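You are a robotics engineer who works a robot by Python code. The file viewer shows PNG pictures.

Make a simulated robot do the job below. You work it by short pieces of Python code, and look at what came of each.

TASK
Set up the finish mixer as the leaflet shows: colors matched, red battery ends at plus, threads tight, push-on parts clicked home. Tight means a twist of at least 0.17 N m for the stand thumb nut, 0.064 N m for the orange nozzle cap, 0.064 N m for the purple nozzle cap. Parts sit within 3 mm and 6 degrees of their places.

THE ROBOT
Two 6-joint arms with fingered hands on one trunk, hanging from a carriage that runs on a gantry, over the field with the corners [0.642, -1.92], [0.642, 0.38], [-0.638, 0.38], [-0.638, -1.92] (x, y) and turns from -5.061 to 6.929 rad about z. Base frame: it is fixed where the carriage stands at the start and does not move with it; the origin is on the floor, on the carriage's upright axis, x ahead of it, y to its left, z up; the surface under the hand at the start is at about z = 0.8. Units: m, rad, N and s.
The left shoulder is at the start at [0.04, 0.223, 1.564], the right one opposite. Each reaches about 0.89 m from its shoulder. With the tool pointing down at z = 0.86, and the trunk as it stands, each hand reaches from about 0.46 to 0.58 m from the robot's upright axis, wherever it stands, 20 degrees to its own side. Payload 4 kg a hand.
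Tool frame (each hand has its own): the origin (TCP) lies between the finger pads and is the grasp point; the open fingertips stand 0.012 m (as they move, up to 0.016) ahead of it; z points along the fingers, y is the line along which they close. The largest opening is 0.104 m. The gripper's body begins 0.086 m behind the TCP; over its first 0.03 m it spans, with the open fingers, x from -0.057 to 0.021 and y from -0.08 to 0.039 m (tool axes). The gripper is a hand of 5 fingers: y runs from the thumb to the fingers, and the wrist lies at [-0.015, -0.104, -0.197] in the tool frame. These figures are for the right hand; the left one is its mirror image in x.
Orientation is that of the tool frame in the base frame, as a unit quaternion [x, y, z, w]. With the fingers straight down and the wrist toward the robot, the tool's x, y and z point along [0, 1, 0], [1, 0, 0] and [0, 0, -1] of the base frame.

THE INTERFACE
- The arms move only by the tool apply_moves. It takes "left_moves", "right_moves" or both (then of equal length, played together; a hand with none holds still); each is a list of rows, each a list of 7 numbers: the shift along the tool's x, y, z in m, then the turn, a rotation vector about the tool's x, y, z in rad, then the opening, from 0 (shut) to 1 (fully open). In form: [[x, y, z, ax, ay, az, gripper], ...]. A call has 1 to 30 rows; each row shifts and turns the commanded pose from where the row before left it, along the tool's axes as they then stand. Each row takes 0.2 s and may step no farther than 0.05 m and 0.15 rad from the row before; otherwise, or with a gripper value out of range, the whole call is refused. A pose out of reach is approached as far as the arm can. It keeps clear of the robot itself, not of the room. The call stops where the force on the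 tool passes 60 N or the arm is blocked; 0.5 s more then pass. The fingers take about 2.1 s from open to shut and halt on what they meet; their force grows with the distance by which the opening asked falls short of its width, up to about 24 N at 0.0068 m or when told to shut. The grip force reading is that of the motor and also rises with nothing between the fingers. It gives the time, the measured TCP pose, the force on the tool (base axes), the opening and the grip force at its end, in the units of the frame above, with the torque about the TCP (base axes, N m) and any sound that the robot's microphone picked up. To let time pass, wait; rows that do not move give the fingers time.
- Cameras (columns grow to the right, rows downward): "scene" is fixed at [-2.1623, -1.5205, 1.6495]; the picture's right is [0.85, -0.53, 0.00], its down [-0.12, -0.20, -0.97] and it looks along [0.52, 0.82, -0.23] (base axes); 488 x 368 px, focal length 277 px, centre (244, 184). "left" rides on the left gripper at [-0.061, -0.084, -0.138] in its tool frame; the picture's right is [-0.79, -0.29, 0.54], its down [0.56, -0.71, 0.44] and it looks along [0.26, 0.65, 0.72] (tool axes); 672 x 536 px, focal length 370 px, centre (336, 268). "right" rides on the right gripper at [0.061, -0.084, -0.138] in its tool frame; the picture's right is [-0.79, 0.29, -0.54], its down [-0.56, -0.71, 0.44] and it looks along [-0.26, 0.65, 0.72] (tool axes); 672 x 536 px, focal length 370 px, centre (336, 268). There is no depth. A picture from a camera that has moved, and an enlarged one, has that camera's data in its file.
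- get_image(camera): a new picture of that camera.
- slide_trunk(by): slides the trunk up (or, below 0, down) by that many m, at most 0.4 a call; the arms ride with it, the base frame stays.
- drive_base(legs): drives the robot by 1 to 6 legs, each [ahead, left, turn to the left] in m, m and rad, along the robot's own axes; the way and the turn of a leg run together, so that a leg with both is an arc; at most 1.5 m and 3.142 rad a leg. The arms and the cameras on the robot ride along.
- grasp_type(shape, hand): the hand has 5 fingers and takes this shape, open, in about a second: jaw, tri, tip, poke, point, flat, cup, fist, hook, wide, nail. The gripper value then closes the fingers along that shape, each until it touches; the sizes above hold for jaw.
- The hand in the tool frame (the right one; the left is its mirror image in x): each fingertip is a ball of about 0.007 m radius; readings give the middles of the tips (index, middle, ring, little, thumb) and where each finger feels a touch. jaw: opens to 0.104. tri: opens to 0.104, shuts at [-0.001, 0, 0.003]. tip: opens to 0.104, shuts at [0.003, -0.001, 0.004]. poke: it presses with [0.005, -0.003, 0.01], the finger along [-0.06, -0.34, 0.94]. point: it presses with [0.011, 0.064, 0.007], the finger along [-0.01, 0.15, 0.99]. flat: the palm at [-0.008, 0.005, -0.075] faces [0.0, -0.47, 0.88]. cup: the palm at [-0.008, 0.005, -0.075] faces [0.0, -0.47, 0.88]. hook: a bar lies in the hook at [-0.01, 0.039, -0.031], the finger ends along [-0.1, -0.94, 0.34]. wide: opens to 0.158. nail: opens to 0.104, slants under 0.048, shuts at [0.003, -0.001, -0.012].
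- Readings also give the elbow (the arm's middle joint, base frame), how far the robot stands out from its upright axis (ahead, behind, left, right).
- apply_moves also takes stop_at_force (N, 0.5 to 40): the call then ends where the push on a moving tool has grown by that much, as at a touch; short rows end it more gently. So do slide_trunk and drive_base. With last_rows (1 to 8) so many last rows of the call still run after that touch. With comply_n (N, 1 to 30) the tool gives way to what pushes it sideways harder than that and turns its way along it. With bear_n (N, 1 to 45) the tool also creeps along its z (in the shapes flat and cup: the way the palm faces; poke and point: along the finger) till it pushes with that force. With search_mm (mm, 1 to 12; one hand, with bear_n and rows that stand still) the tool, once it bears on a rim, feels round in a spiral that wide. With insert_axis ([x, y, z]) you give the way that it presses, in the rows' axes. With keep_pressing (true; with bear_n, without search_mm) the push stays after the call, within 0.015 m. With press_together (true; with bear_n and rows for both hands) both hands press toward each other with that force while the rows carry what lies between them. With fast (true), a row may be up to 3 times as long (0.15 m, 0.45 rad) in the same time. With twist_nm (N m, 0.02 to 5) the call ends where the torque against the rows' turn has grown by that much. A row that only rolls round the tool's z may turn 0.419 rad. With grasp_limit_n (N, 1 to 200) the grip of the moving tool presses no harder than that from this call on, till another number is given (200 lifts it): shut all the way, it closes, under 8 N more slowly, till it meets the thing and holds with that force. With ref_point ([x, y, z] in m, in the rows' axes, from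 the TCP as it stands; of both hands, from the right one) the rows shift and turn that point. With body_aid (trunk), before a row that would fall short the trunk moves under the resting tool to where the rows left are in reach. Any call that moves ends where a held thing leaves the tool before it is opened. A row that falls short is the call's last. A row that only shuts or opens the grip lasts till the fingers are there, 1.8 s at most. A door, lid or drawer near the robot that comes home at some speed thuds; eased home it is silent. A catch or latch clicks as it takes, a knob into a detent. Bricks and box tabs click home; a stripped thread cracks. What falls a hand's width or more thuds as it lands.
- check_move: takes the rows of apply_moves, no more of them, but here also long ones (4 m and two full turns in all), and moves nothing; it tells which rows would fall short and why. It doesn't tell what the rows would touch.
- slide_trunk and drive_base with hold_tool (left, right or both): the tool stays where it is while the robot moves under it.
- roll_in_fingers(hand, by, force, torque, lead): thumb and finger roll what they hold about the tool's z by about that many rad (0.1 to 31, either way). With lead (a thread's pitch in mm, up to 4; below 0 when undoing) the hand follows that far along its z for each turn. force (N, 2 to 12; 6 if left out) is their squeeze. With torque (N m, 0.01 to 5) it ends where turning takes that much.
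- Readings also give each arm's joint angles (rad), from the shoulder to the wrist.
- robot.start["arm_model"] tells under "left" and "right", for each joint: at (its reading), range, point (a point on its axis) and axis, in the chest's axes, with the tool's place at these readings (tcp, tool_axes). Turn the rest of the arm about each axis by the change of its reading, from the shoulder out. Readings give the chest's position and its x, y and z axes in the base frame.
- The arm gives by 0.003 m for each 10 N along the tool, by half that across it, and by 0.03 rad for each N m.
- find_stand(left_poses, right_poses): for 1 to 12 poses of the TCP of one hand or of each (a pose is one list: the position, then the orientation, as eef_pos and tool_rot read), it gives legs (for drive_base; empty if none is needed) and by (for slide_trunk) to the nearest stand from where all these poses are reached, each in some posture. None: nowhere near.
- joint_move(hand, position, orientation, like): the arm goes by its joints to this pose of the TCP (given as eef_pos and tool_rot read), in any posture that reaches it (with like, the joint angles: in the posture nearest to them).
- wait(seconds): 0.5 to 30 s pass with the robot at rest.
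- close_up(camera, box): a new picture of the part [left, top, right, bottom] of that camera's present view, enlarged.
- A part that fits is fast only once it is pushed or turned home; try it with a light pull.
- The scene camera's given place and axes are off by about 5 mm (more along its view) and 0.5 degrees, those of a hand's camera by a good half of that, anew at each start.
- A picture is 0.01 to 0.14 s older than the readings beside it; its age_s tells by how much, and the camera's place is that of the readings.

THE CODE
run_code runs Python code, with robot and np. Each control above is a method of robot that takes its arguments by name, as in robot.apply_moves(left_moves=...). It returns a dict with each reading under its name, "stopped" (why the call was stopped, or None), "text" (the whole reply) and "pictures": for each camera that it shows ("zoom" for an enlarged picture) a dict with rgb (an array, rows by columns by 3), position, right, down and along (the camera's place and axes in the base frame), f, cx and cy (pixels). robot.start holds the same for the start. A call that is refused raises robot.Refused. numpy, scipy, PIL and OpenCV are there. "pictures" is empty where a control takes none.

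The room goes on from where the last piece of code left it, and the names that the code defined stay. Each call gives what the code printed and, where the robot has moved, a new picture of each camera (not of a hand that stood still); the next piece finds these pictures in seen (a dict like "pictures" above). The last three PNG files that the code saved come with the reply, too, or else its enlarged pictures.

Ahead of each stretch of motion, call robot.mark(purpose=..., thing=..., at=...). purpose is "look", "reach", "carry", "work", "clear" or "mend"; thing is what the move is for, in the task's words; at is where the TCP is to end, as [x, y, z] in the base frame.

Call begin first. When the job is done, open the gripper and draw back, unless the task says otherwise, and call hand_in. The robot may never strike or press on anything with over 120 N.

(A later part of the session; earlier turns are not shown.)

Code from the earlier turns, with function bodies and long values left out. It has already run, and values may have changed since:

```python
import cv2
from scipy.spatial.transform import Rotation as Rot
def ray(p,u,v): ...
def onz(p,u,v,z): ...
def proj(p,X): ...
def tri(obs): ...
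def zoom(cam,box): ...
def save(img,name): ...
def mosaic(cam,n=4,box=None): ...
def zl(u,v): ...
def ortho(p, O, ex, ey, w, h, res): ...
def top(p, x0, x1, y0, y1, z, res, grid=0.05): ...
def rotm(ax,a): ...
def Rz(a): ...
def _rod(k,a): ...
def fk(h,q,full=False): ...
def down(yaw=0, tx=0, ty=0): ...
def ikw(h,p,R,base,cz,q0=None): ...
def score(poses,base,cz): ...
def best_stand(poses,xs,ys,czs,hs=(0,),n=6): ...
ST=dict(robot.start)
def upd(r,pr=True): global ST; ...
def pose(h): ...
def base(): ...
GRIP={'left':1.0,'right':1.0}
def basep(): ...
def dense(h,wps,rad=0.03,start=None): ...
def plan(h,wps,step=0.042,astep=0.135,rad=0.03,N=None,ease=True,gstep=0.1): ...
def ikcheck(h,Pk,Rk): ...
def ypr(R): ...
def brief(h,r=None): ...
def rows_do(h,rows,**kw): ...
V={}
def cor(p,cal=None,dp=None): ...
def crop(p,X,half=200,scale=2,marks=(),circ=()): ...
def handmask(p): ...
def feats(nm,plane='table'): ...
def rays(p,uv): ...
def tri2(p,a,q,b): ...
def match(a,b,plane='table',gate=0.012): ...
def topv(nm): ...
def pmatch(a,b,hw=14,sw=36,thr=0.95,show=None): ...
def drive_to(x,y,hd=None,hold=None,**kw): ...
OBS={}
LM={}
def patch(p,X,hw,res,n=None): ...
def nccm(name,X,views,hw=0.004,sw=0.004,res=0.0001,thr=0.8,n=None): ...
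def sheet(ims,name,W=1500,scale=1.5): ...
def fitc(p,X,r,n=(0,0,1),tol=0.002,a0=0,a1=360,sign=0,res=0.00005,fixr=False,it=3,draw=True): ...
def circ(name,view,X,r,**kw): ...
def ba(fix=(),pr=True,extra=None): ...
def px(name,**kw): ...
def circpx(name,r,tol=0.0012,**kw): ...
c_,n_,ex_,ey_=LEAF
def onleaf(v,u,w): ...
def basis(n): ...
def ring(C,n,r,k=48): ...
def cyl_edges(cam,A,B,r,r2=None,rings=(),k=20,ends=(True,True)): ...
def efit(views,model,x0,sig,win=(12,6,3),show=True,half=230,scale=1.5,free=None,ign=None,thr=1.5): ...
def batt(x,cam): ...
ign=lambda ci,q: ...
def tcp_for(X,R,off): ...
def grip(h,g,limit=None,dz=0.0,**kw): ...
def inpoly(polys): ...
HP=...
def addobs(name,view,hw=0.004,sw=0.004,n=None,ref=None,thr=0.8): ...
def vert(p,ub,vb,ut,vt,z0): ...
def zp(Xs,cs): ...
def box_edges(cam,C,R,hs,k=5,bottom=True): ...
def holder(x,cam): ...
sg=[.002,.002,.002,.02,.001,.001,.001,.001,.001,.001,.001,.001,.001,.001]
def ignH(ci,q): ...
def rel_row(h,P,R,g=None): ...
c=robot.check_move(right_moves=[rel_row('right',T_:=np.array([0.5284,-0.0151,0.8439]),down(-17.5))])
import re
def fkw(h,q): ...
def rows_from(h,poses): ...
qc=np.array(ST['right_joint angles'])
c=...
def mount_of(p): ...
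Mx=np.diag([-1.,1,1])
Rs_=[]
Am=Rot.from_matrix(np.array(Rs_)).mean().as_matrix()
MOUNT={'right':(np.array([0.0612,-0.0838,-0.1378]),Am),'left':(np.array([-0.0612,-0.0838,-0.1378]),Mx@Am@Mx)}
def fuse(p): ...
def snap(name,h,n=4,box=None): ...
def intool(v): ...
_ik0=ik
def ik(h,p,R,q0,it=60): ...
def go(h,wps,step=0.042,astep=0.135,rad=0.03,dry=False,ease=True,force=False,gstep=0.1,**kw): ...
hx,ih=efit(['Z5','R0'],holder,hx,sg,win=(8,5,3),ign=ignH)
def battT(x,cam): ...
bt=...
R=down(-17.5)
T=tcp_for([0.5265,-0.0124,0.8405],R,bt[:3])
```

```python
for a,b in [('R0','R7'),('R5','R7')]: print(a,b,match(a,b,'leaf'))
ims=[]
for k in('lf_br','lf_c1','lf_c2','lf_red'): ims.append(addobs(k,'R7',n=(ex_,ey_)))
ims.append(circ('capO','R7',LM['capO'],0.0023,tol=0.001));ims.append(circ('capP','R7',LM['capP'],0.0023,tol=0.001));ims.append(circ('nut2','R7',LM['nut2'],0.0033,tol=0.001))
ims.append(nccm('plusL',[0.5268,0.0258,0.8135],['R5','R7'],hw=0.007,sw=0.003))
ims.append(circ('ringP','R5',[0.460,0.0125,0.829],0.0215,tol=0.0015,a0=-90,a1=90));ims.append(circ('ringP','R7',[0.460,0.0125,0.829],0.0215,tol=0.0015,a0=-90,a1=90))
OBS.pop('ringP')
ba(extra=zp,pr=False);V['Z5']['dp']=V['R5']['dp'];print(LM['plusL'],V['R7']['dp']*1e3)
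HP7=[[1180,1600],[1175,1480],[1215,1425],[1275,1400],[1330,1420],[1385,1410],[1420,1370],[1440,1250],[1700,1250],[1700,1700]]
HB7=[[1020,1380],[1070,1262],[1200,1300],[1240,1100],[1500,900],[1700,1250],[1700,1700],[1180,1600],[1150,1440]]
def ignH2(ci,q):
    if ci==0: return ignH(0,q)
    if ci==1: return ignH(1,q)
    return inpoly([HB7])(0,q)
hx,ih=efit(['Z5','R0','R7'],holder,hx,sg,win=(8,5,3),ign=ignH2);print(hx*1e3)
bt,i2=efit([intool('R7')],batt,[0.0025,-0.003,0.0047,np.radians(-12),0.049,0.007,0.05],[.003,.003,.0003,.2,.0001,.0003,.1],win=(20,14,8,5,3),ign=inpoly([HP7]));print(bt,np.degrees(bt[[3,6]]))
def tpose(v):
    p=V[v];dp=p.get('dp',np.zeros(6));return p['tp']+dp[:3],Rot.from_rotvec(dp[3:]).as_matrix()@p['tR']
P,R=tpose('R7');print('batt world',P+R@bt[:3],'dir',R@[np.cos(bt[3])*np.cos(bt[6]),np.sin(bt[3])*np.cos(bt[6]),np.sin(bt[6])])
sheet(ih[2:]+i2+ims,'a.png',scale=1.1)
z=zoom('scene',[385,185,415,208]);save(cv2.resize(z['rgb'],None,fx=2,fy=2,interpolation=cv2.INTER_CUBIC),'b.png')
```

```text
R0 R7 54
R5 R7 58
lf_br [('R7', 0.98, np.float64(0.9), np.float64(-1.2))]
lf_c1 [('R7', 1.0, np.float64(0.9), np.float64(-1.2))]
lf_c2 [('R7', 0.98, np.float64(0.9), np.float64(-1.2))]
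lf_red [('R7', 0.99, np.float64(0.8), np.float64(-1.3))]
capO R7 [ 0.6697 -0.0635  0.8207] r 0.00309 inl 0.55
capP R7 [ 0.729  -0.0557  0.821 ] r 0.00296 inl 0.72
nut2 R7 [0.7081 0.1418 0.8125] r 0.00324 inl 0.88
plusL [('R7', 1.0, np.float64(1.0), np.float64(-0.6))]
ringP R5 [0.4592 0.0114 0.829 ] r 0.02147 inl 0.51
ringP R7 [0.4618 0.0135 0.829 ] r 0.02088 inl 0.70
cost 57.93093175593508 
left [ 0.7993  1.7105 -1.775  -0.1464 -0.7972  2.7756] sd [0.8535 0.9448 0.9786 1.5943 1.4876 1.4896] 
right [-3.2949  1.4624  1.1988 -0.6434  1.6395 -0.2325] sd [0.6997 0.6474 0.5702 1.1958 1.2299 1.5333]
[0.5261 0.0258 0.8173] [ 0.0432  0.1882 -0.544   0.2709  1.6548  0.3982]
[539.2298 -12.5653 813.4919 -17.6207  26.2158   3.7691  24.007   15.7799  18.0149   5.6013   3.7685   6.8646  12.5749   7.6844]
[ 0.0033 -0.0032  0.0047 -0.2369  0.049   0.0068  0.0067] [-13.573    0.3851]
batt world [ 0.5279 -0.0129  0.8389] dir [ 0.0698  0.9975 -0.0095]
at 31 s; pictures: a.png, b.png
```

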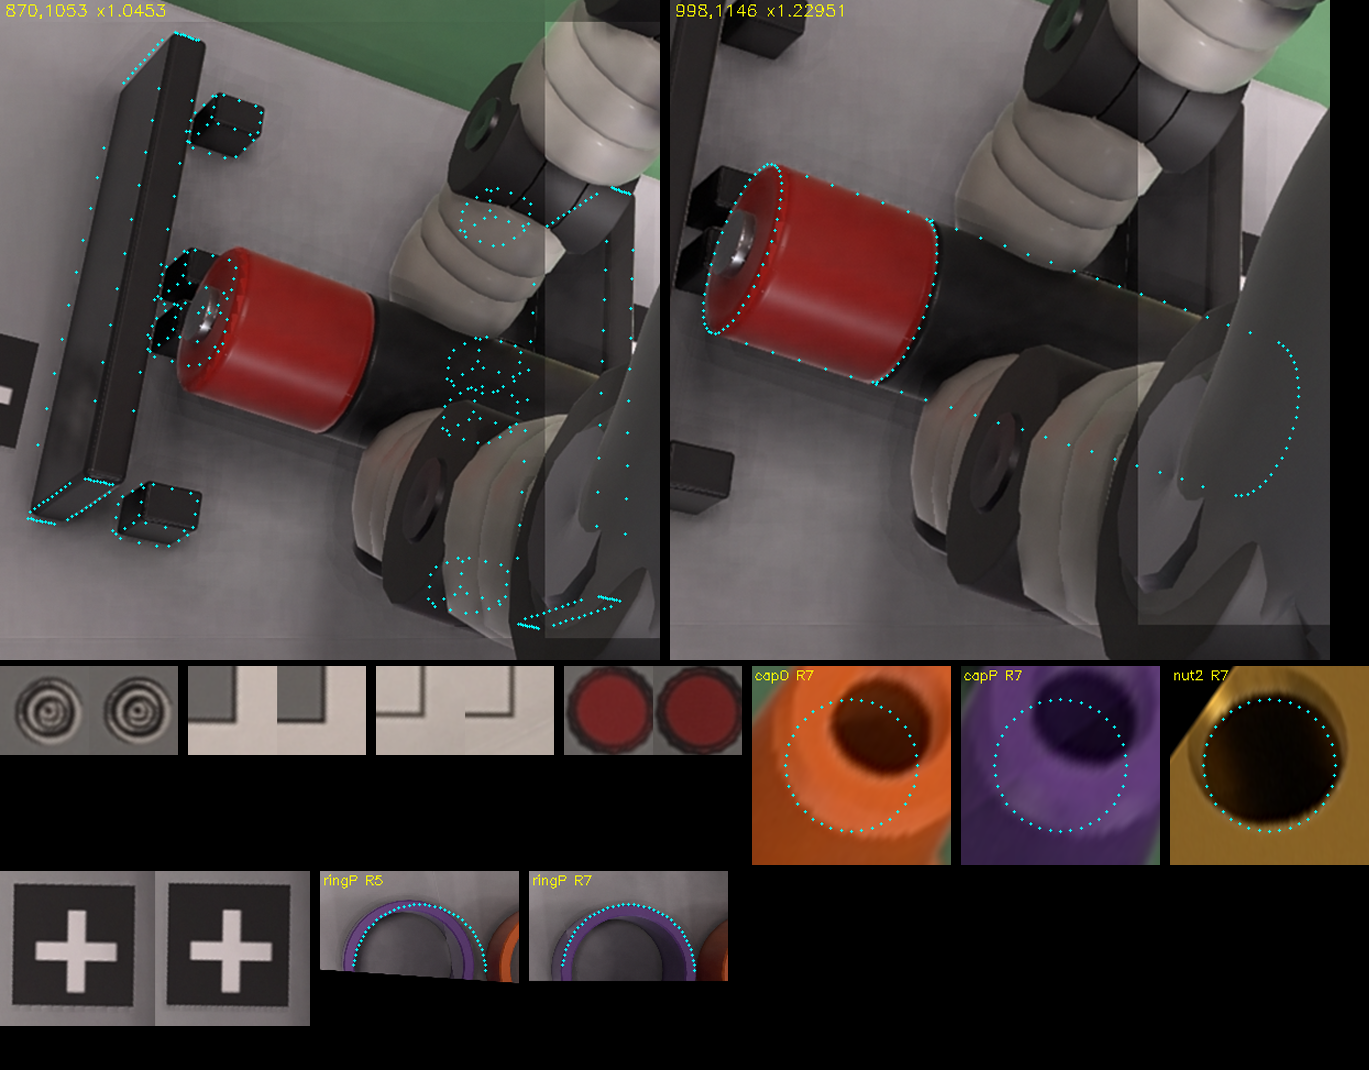

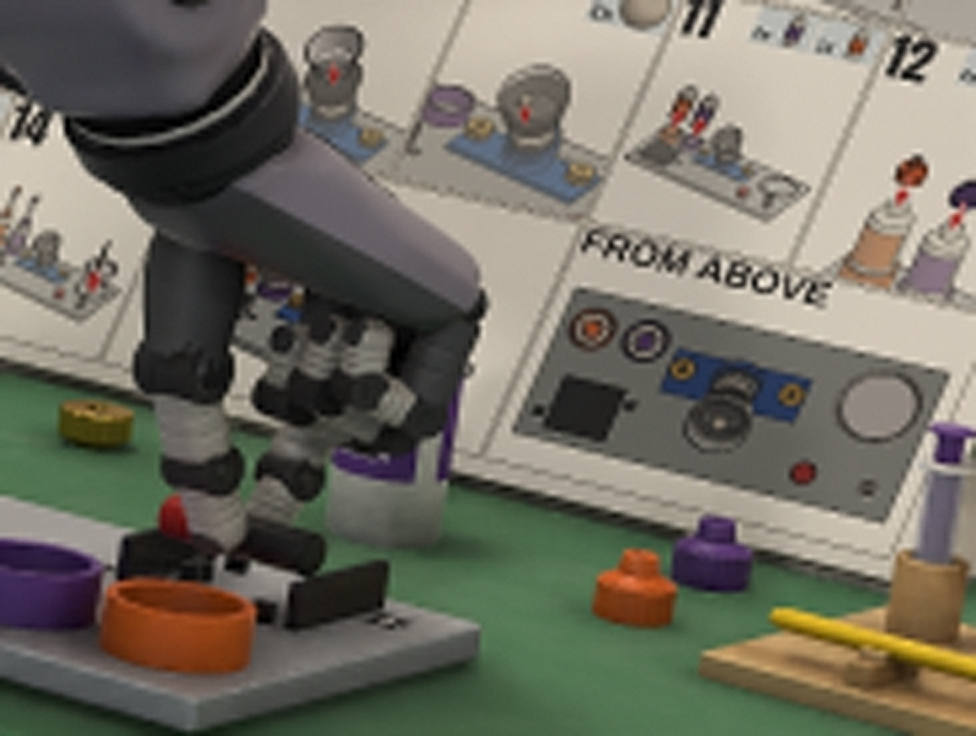

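```python
ims=[]
for k in('capO','capP'):
    X=onz(cor(V['R7']),*OBS[k]['R7'],0.8208)+[0.0017,-0.0014,0];ims.append(circ(k,'R7',X,0.0023,tol=0.0007))
ba(extra=zp,pr=True);V['Z5']['dp']=V['R5']['dp']
hx,ih=efit(['Z5','R0','R7'],holder,hx,sg,win=(8,5,3),ign=ignH2);print(hx*1e3)
bt,i2=efit([intool('R7')],batt,[0.0025,-0.003,0.0047,np.radians(-12),0.049,0.007,0.0],[.003,.003,.0003,.2,.0001,.0003,.1],win=(20,14,8,5,3),ign=inpoly([HP7]));print(bt,np.degrees(bt[[3,6]]))
P,R=tpose('R7');print('batt world',P+R@bt[:3],'dir',R@[np.cos(bt[3])*np.cos(bt[6]),np.sin(bt[3])*np.cos(bt[6]),np.sin(bt[6])])
sheet(ih[::2]+ims,'a.png',scale=1.1)
```

```text
capO R7 [ 0.6701 -0.0638  0.8208] r 0.00227 inl 0.93
capP R7 [ 0.7295 -0.0559  0.8208] r 0.00223 inl 0.83
cost 46.716611199905174 
left [ 0.7286  1.8681 -1.7533 -0.3042 -0.7565  3.0205] sd [0.8533 0.9443 0.9781 1.5946 1.4876 1.4889] 
right [-3.3078  1.6118  1.2023 -0.57    1.8678 -0.2124] sd [0.6994 0.6466 0.57   1.1953 1.2275 1.5337]
trayFR [ 0.7237 -0.301   0.8076] [0.01 0.01]
lf_br [ 0.7779 -0.0751  0.83  ] [0.05 0.03 0.03 0.04 0.03 0.03]
lf_c1 [ 0.7734 -0.0844  0.8222] [0.08 0.03 0.02 0.06 0.05 0.05]
lf_c2 [ 0.7677 -0.0903  0.8121] [0.09 0.03 0.04 0.12 0.07 0.07]
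lf_red [ 0.7778 -0.0546  0.8299] [0.02 0.09 0.   0.05 0.07]
syrO [ 0.7007 -0.1754  0.8766] [0.05 0.03 0.03]
syrP [ 0.7015 -0.1355  0.8768] [0.05 0.01 0.06]
sock [ 0.6998 -0.2154  0.8152] [0.21 0.09 0.06 0.1 ]
ball [ 0.7867 -0.2507  0.8061] [0.17 0.12 0.07 0.08]
foot [ 0.9544 -0.1004  0.8043] [0.08 0.08]
trayNL [ 0.6253 -0.1083  0.8073] [0.18 0.18]
rib0n [ 0.7125 -0.2508  0.8108] [0.25 0.25]
jig [ 0.6216 -0.3884  0.8136] [0.07 0.1  0.05]
capO [ 0.6697 -0.0635  0.8209] [0.04 0.06 0.07]
capP [ 0.7288 -0.0555  0.8212] [0.02 0.05 0.05]
nut2 [0.7066 0.1413 0.8126] [0.02 0.09 0.09]
plusL [0.5267 0.0254 0.8153] [0.02 0.02]
L0 [-0.01 -0.05 -0.05  0.18  0.1  -0.38]
L2 [ 0.05  0.07  0.09 -0.24 -0.05  0.27]
R0 [-0.42 -0.11 -0.01  0.14  0.27 -0.44]
R1 [ 0.11 -0.1  -0.04 -0.55 -0.11  0.07]
R2 [-0.02 -0.02 -0.25 -0.02 -0.05 -0.18]
R3 [-0.21  0.15  0.61  1.04 -0.02  0.65]
R4 [ 0.38 -0.02  0.11  0.15  0.08 -0.5 ]
R5 [ 0.19 -0.21  0.22 -0.32 -0.3   0.11]
R7 [-0.06  0.29 -0.68  0.28  1.08  0.32]
[539.3391 -12.6466 813.9298 -16.6908  26.1793   3.7707  23.9842  15.2043  18.0057   5.6278   3.8101   6.6243  12.5604   7.6568]
[ 0.0034 -0.0031  0.0048 -0.2369  0.049   0.0068  0.0058] [-13.5723   0.3314]
batt world [ 0.528  -0.0129  0.8388] dir [ 0.0699  0.9975 -0.0086]
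at 31 s; pictures: a.png
```

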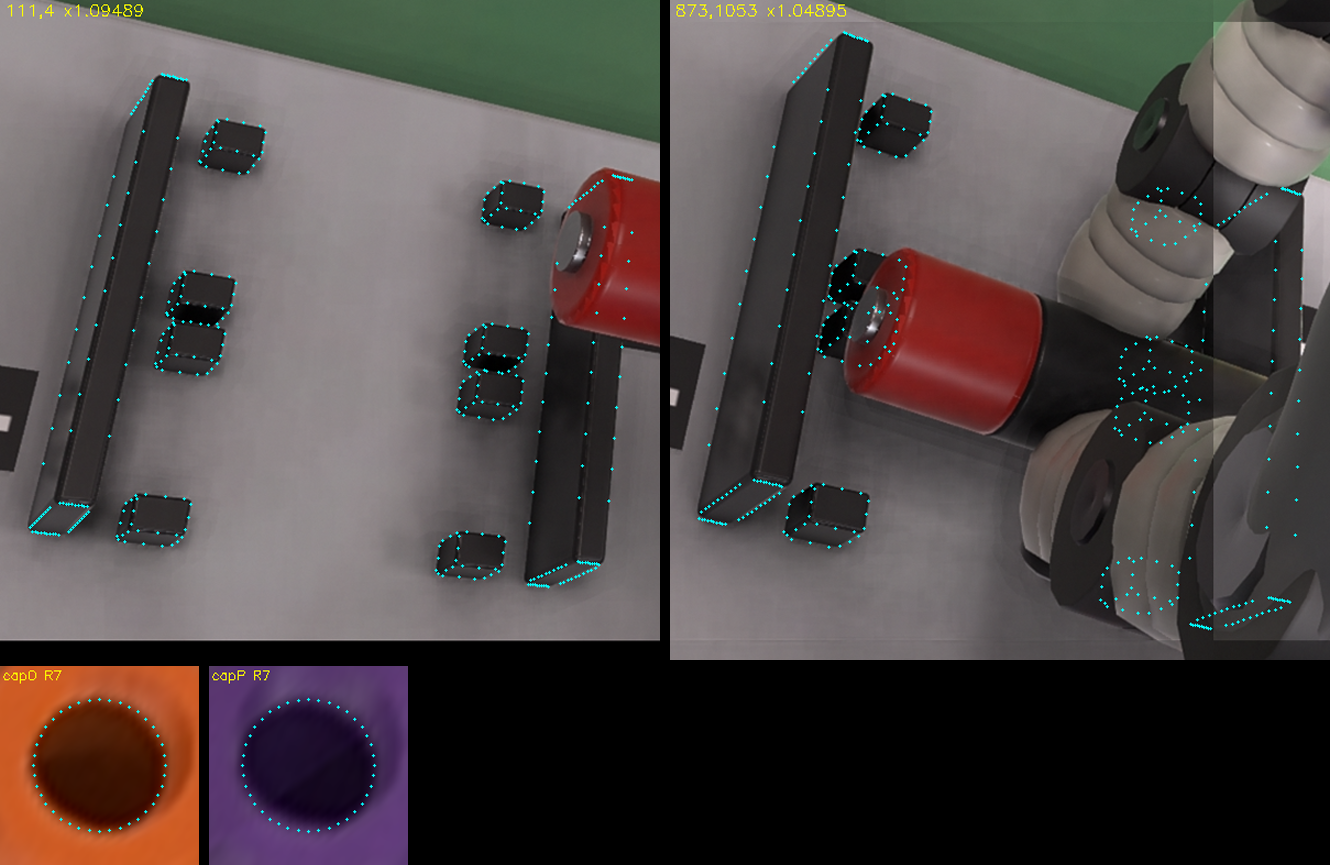

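```python
def rel(h,steps,about=(0,0,0),**kw):
    # steps: cumulative (world shift, world rotvec in deg or yaw, opening) of the tool point 'about'
    p,R=pose(h);a=np.asarray(about,float);X=p+R@a;w=[]
    for s in steps:
        rv=s[1] if len(s)>1 and s[1] is not None else 0
        rv=np.radians([0,0,rv] if np.isscalar(rv) else rv);Q=Rot.from_rotvec(rv).as_matrix()@R
        w.append((X+np.asarray(s[0],float)-Q@a,Q,s[2] if len(s)>2 else None))
    return go(h,w,**kw)
robot.mark(purpose='carry',thing='first battery',at=[0.528,-0.016,0.827])
r=rel('right',[([-0.0018,0.0006,-0.001],3),([-0.0018,0.0006,-0.018],3)],about=[0.0028,-0.0022,0.006],step=0.003,rad=0.001,ease=False,stop_at_force=3)
snap('R8','right')
save(cv2.resize(V['R8']['rgb'][1000:1800,800:1700],None,fx=1.5,fy=1.5),'a.png')
```

```text
right t 32.9 pos [ 0.5283 -0.0161  0.8303] ypr [-14.7  -0.3  -0.2] F [-0.5, 1.3, 2.5] T [-0.04, 0.01, 0.02] gap 0.008 gf 12.3
  STOPPED: stopped in row 7 (right hand): the force on the tool changed by as much as was asked; the commanded pose now lies on the row's line, as far along as the tool got
  | right_touch: [[0.0044, 0.0049, 0.0049], -, -, -, [0.0019, -0.0081, 0.0041]]
  | right joints allow a turn about the tool's z of: [2.269, -2.443]
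  | stopped in row 7 (right hand): the force on the tool changed by as much as was asked; the commanded pose now lies on the row's line, as far along as the tool got
at 33 s; pictures: scene, right, a.png
```

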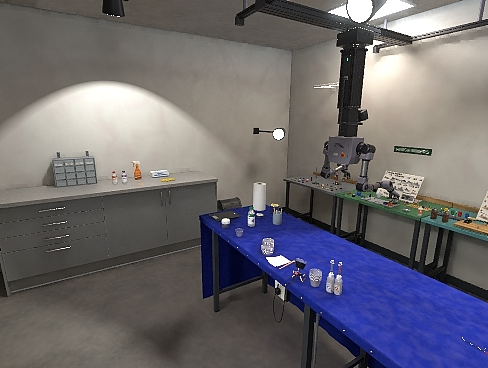

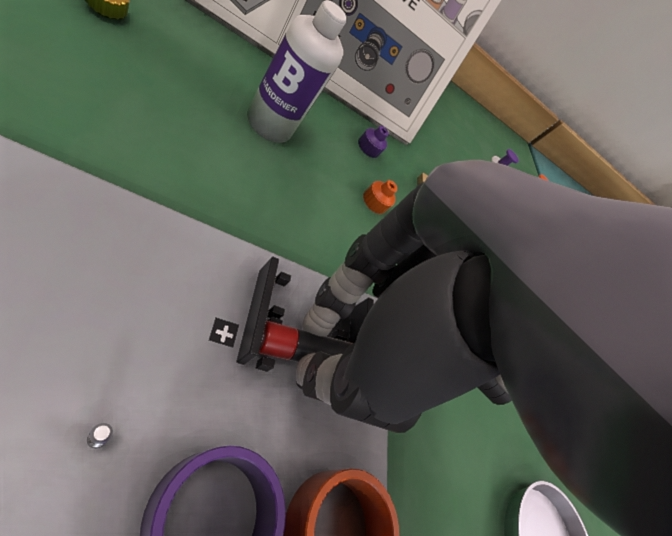

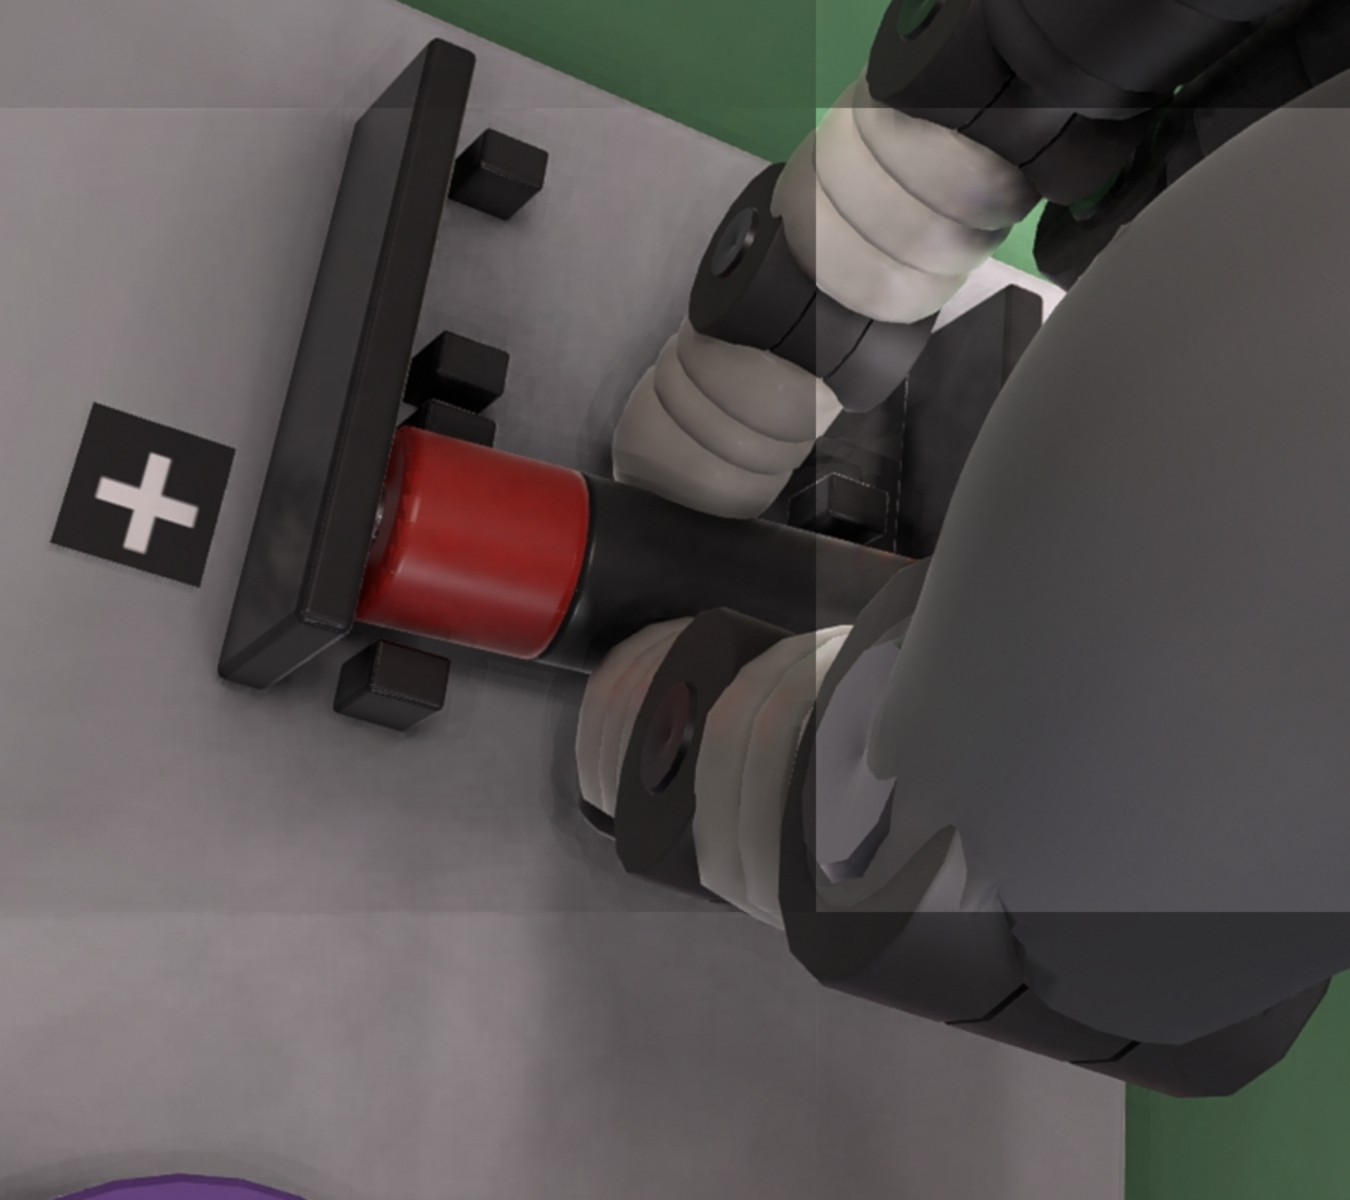

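```python
robot.mark(purpose='work',thing='first battery',at=[0.528,-0.016,0.826])
r=rel('right',[([0,0,-0.007],0)],step=0.0015,ease=False,stop_at_force=10)
snap('R9','right')
save(cv2.resize(V['R9']['rgb'][1000:1800,800:1700],None,fx=1.5,fy=1.5),'a.png')
```

```text
right t 34.6 pos [ 0.5286 -0.0164  0.8299] ypr [-14.7  -0.4   0.1] F [-0.2, 1.0, 3.3] T [0.04, 0.01, 0.04] gap 0.0085 gf 12.1
  STOPPED: stopped in row 5 (right hand): the force on the tool changed by as much as was asked; the commanded pose now lies on the row's line, as far along as the tool got
  | right_touch: [[0.0049, 0.0027, 0.0051], -, -, -, [0.0009, -0.0094, 0.0047]]
  | right joints allow a turn about the tool's z of: [2.269, -2.443]
  | stopped in row 5 (right hand): the force on the tool changed by as much as was asked; the commanded pose now lies on the row's line, as far along as the tool got
at 35 s; pictures: scene, a.png
```

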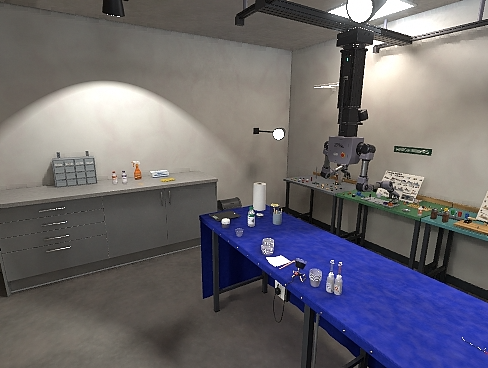

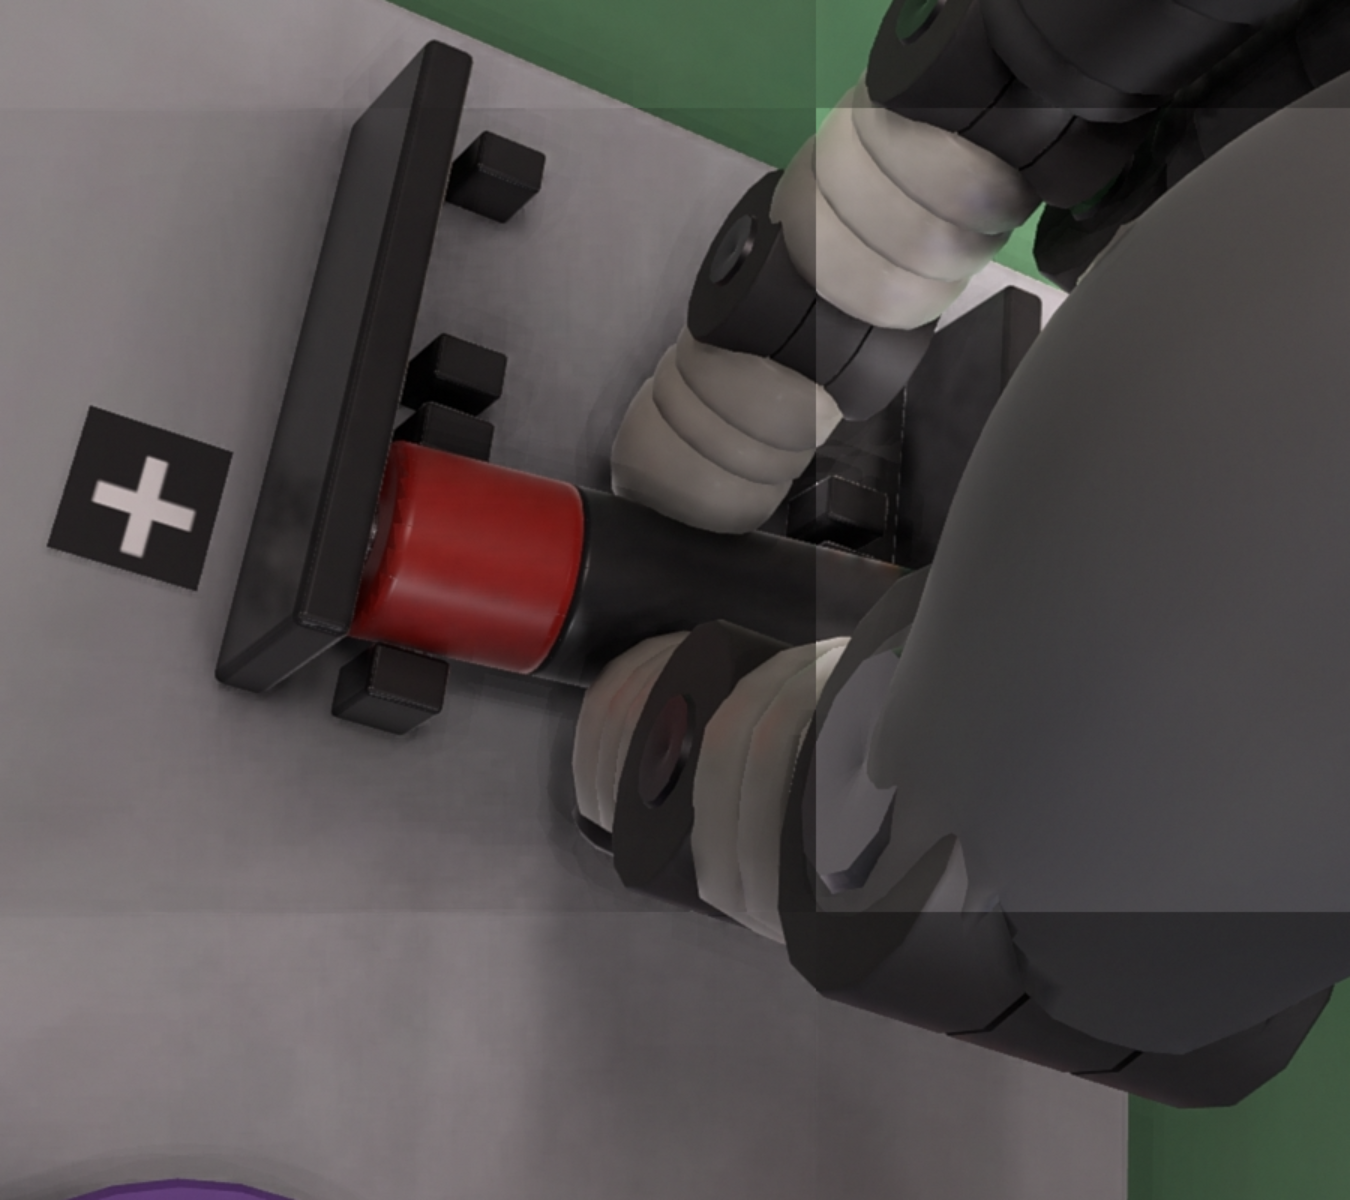

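```python
def regview(v,model,x,ign,sig=(0.0006,)*3+(0.001,)*3,win=(8,5,3)):
    # refine the view's pose against a known static model
    p0=V[v];base_=cor(p0,dp=np.zeros(6));tp=p0['tp']
    def m(d,cam):
        E=Rot.from_rotvec(d[3:]).as_matrix();P,T=model(x,cam);return (P-tp-d[:3])@E+tp,T@E
    d,im=efit([base_],m,np.zeros(6),sig,win=win,ign=ign);p0['dp']=d;print(v,'dp',d*1e3);return im
HB9=[[1020,1430],[1060,1285],[1200,1310],[1240,1100],[1500,900],[1700,1250],[1700,1700],[1180,1600],[1150,1460]]
im=regview('R9',holder,hx,inpoly([HB9]))
HP9=[[1180,1600],[1185,1490],[1225,1435],[1280,1410],[1330,1430],[1385,1420],[1420,1370],[1440,1250],[1700,1250],[1700,1700]]
def ign9(ci,q): return inpoly([HP9])(0,q)|(q[:,0]<1062)
b,i2=efit(['R9'],batt,[0.5267,-0.0129,0.823,np.radians(89),0.049,0.0069,0],[.0001,.002,.003,.001,.0001,.0001,.05],win=(20,14,8,5,3),ign=ign9);print(b,np.degrees(b[[3,6]]))
sheet(im+i2,'a.png',scale=1.2)
```

```text
R9 dp [ 0.2547 -0.1316  1.0112  0.1872 -0.9252  1.1454]
[ 0.5267 -0.014   0.8239  1.5541  0.0489  0.0071 -0.1546] [89.0441 -8.8562]
at 35 s; pictures: a.png
```

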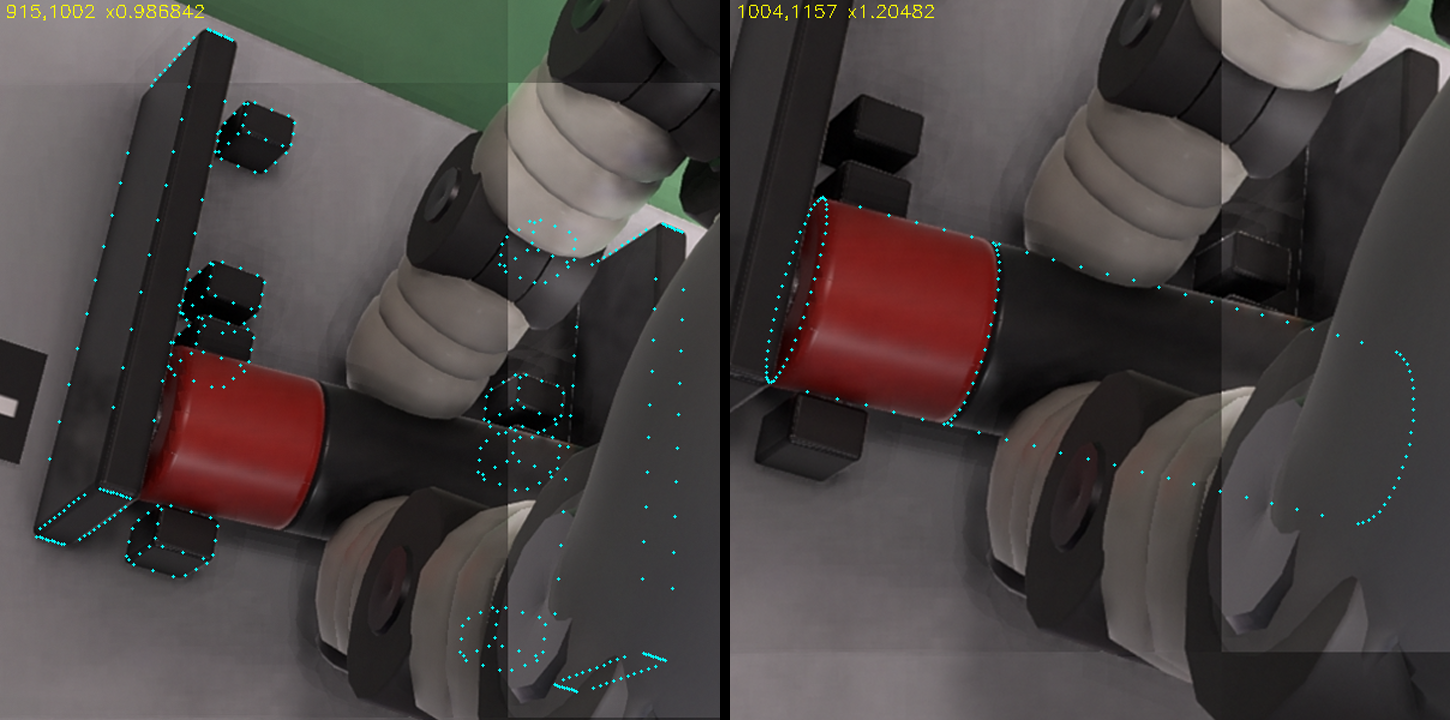

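```python
p,R=pose('right');ab=R.T@(np.array([0.5267,0.006,0.821])-p)
r=rel('right',[([0,0,0],-4),([0,0,-0.005],-4)],about=ab,step=0.0015,astep=0.04,rad=0.001,ease=False,stop_at_force=7)
snap('R10','right')
im=regview('R10',holder,hx,inpoly([HB9]))
b,i2=efit(['R10'],batt,[0.5267,-0.0129,0.822,np.radians(89),0.049,0.0069,0],[.0001,.002,.003,.001,.0001,.0001,.05],win=(20,14,8,5,3),ign=ign9);print(b,np.degrees(b[[3,6]]))
sheet(im+i2,'a.png',scale=1.2)
```

```text
right t 36.1 pos [ 0.5275 -0.0171  0.8325] ypr [-18.4  -0.   -0.2] F [-0.3, -0.2, 3.5] T [0.05, 0.0, 0.0] gap 0.0087 gf 5.0
  STOPPED: stopped in row 5 (right hand): the force on the tool changed by as much as was asked; the commanded pose now lies on the row's line, as far along as the tool got
  | right_touch: [[0.0044, 0.0038, 0.0059], -, -, -, [0.0023, -0.0066, 0.0058]]
  | right joints allow a turn about the tool's z of: [2.094, -2.443]
  | stopped in row 5 (right hand): the force on the tool changed by as much as was asked; the commanded pose now lies on the row's line, as far along as the tool got
R10 dp [-0.3858  0.6627 -0.4365  0.3349 -0.3555  0.8143]
[ 0.5267 -0.0138  0.8201  1.5532  0.049   0.007  -0.0103] [88.9914 -0.5888]
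at 36 s; pictures: scene, right, a.png
```

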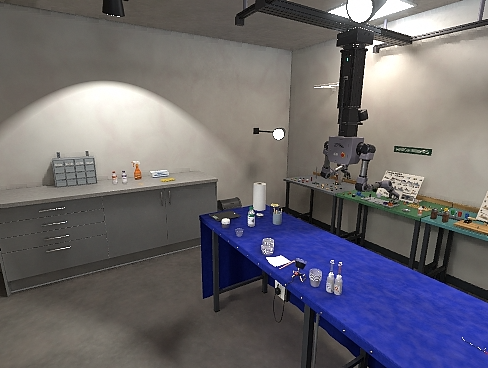

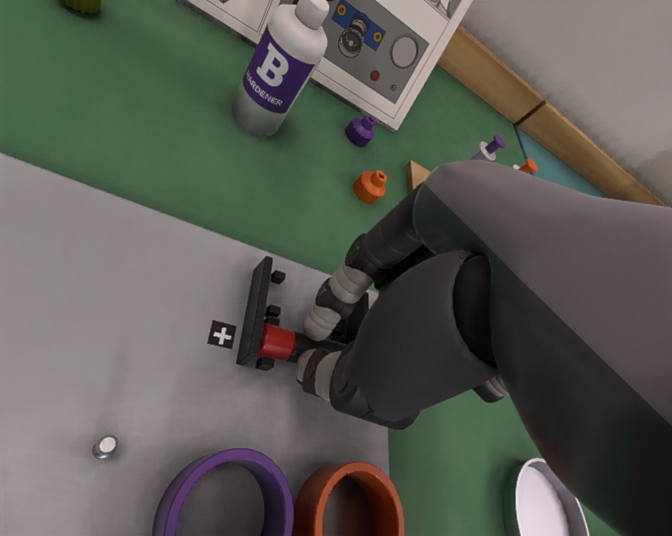

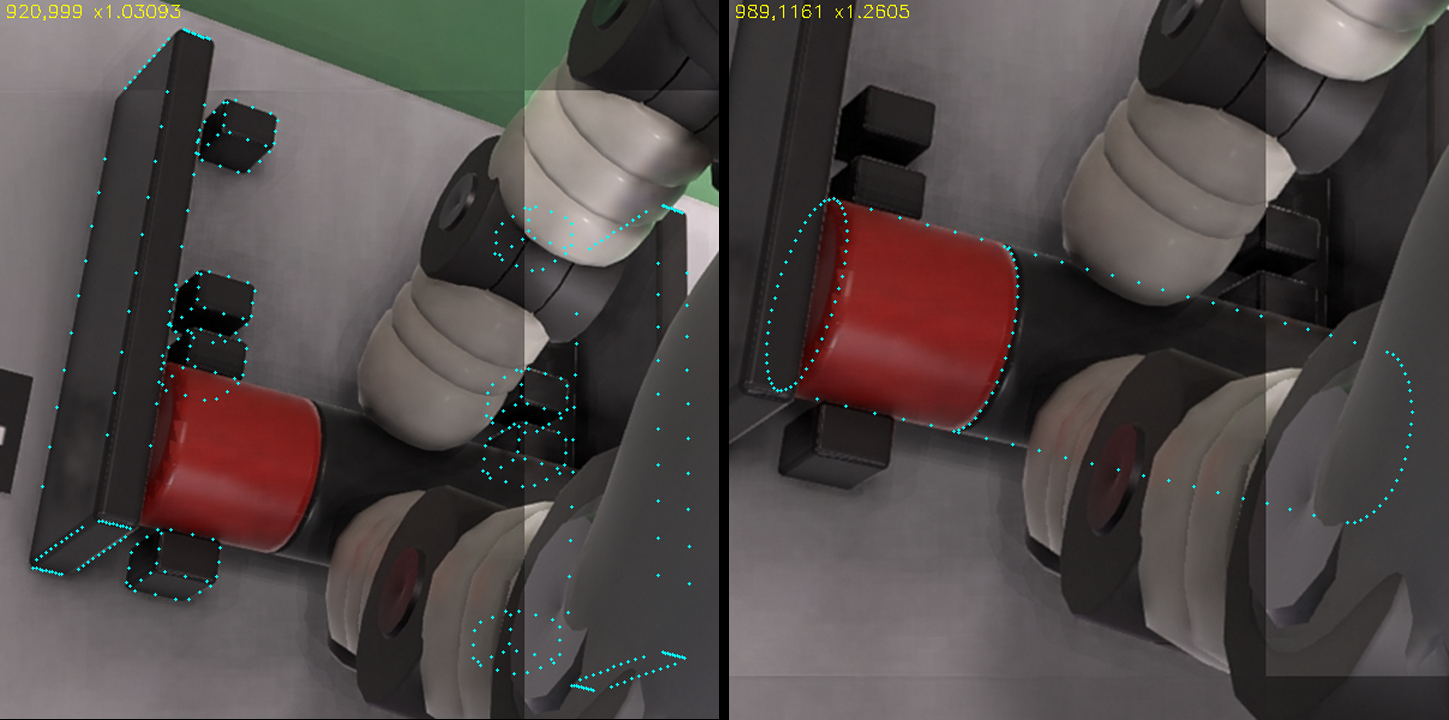

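```python
q=intool('R7')
def onx(p,u,v,x):
    d=ray(p,u,v);return p['position']+d*(x-p['position'][0])/d[0]
for nm,u,v,xs in [('idx DIP cap',1290,1163,(0.015,0.017)),('idx PIP cap',1413,1008,(0.018,0.02)),('th IP cap',1240,1485,(0.009,0.011)),('th MP cap',1365,1500,(0.011,0.014))]:
    print(nm,[onx(q,u,v,x) for x in xs])
robot.mark(purpose='clear',thing='first battery',at=[0.56,-0.04,0.92])
p,R=pose('right')
def tilted(yaw,skew,tilt):
    # lean the hand's top toward its -x side, about the pinch line
    a=np.radians(yaw+skew);return rotm([np.cos(a),np.sin(a),0],np.radians(tilt))@down(yaw)
print(tilted(32,16,15)@[0,0,-1])
go('right',[(p+[0,0,0.003],R,0.2),(p+[0,0,0.045],R,0.22),([0.565,-0.045,0.915],tilted(10,16,8),0.22)],rad=0.025)
snap('R11','right')
save(top(cor(V['R11']),0.46,0.60,-0.09,0.07,0.821,0.00015,0.01),'a.png')
```

```text
idx DIP cap [array([ 0.015 ,  0.0154, -0.0107]), array([ 0.017 ,  0.0108, -0.0165])]
idx PIP cap [array([ 0.018 ,  0.0207, -0.0362]), array([ 0.02  ,  0.0155, -0.0412])]
th IP cap [array([ 0.009 , -0.023 , -0.0156]), array([ 0.011 , -0.0254, -0.0206])]
th MP cap [array([ 0.011 , -0.0331, -0.0447]), array([ 0.014 , -0.0363, -0.0506])]
[ 0.1923 -0.1732  0.9659]
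right t 38.2 pos [ 0.5652 -0.0445  0.9118] ypr [10.3  2.2  7.4] F [-1.0, 0.7, 0.0] T [0.01, 0.03, 0.01] gap 0.0203 gf 0.0
  | right joints allow a turn about the tool's z of: [2.094, -1.571]
at 38 s; pictures: scene, right, a.png
```

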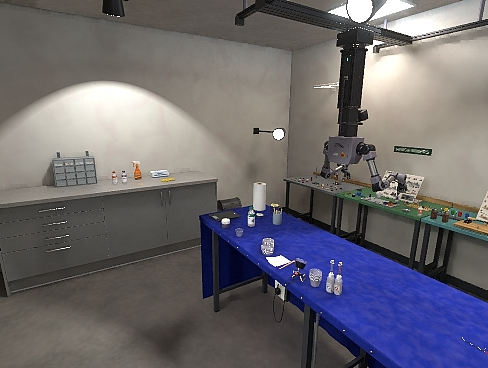

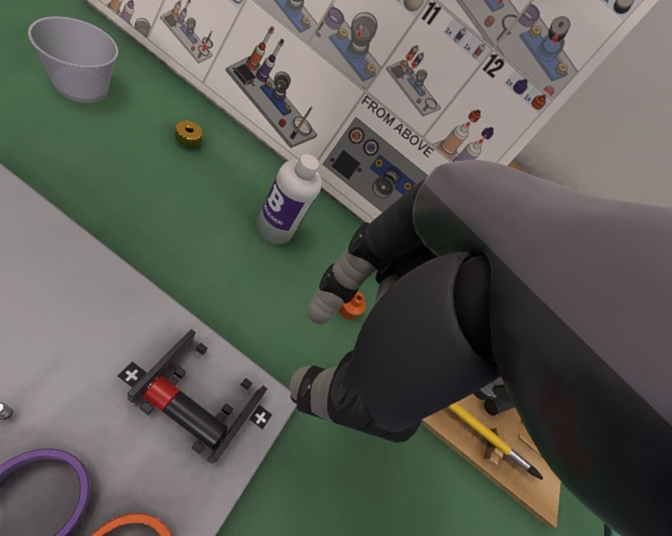

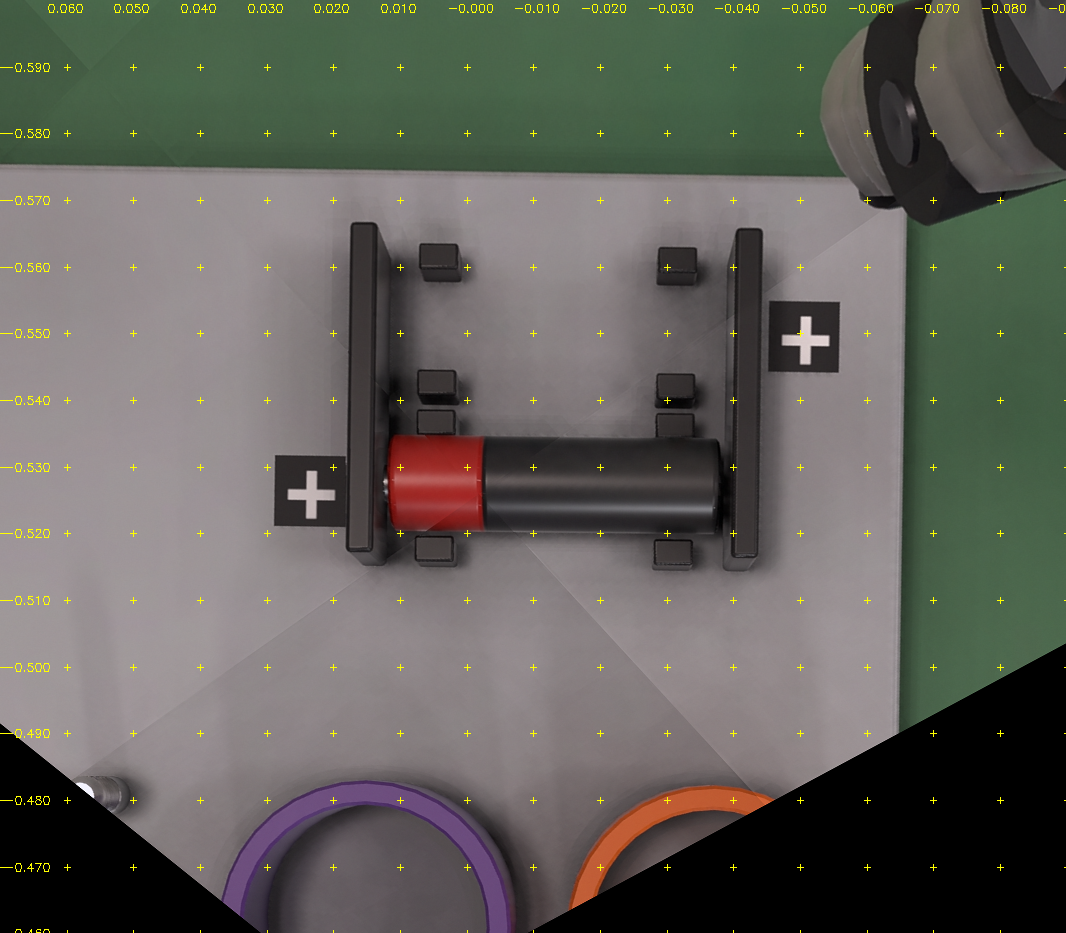

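```python
for a,b in [('R0','R11'),('R5','R11'),('L0','R11')]: print(a,b,match(a,b,'leaf'))
ims=[]
ims.append(addobs('plusL','R11',hw=0.006,sw=0.003))
ims.append(nccm('plusR',[0.5512,-0.0484,0.814],['R11','R0','R1'],hw=0.006,sw=0.003))
ims.append(circ('nut2','R11',LM['nut2'],0.0033,tol=0.001))
ims.append(circ('capO','R11',LM['capO'],0.0023,tol=0.001))
ba(extra=zp,pr=False);V['Z5']['dp']=V['R5']['dp'];print(LM['plusL'],LM['plusR'],LM['nut2'])
robot.mark(purpose='reach',thing='second battery',at=[0.68,-0.22,0.82])
drive_to(0.215,0.11)
R=tilted(32,16,10);go('right',[([0.676,-0.224,0.872],R,0.2)])
snap('R12','right');snap('L4','left')
ims.append(circ('sock','R12',LM['sock'],0.004,tol=0.001))
sheet(ims,'b.png',scale=1.2)
save(V['R12']['rgb'][700:1800,600:1800],'a.png')
```

```text
R0 R11 536
R5 R11 100
L0 R11 494
plusL [('R11', 0.95, np.float64(1.2), np.float64(-0.4))]
plusR [('R0', 0.98, np.float64(-0.3), np.float64(0.0)), ('R1', 0.93, np.float64(-0.3), np.float64(0.2))]
nut2 R11 [0.7066 0.1404 0.8126] r 0.00331 inl 0.86
capO R11 [ 0.6696 -0.0639  0.8209] r 0.00233 inl 1.00
cost 53.59065014751781 
left [ 0.3717  2.3533 -1.2621 -0.2373 -0.4723  3.1193] sd [0.7694 0.8656 0.8857 1.5841 1.3699 1.3821] 
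right [-2.9259  2.0078  1.5145 -0.3165  1.2373  0.4318] sd [0.5579 0.5571 0.5207 1.0953 1.0764 1.2473]
[0.5277 0.0252 0.8133] [ 0.5515 -0.0479  0.8135] [0.707  0.1411 0.8122]
base [0.2151 0.1121 0.0014] 1.3747 None L [0.7286 0.4637 0.9258] R [ 0.6733 -0.2156  0.9118]
right t 41.4 pos [ 0.6755 -0.2237  0.8736] ypr [32.3  2.9  9.8] F [0.3, 1.2, -0.4] T [0.05, 0.01, -0.01] gap 0.0203 gf 0.0
  | right joints allow a turn about the tool's z of: [2.618, -1.222]
sock R12 [ 0.6986 -0.2151  0.8151] r 0.00403 inl 0.95
at 41 s; pictures: scene, right, left, b.png, a.png
```

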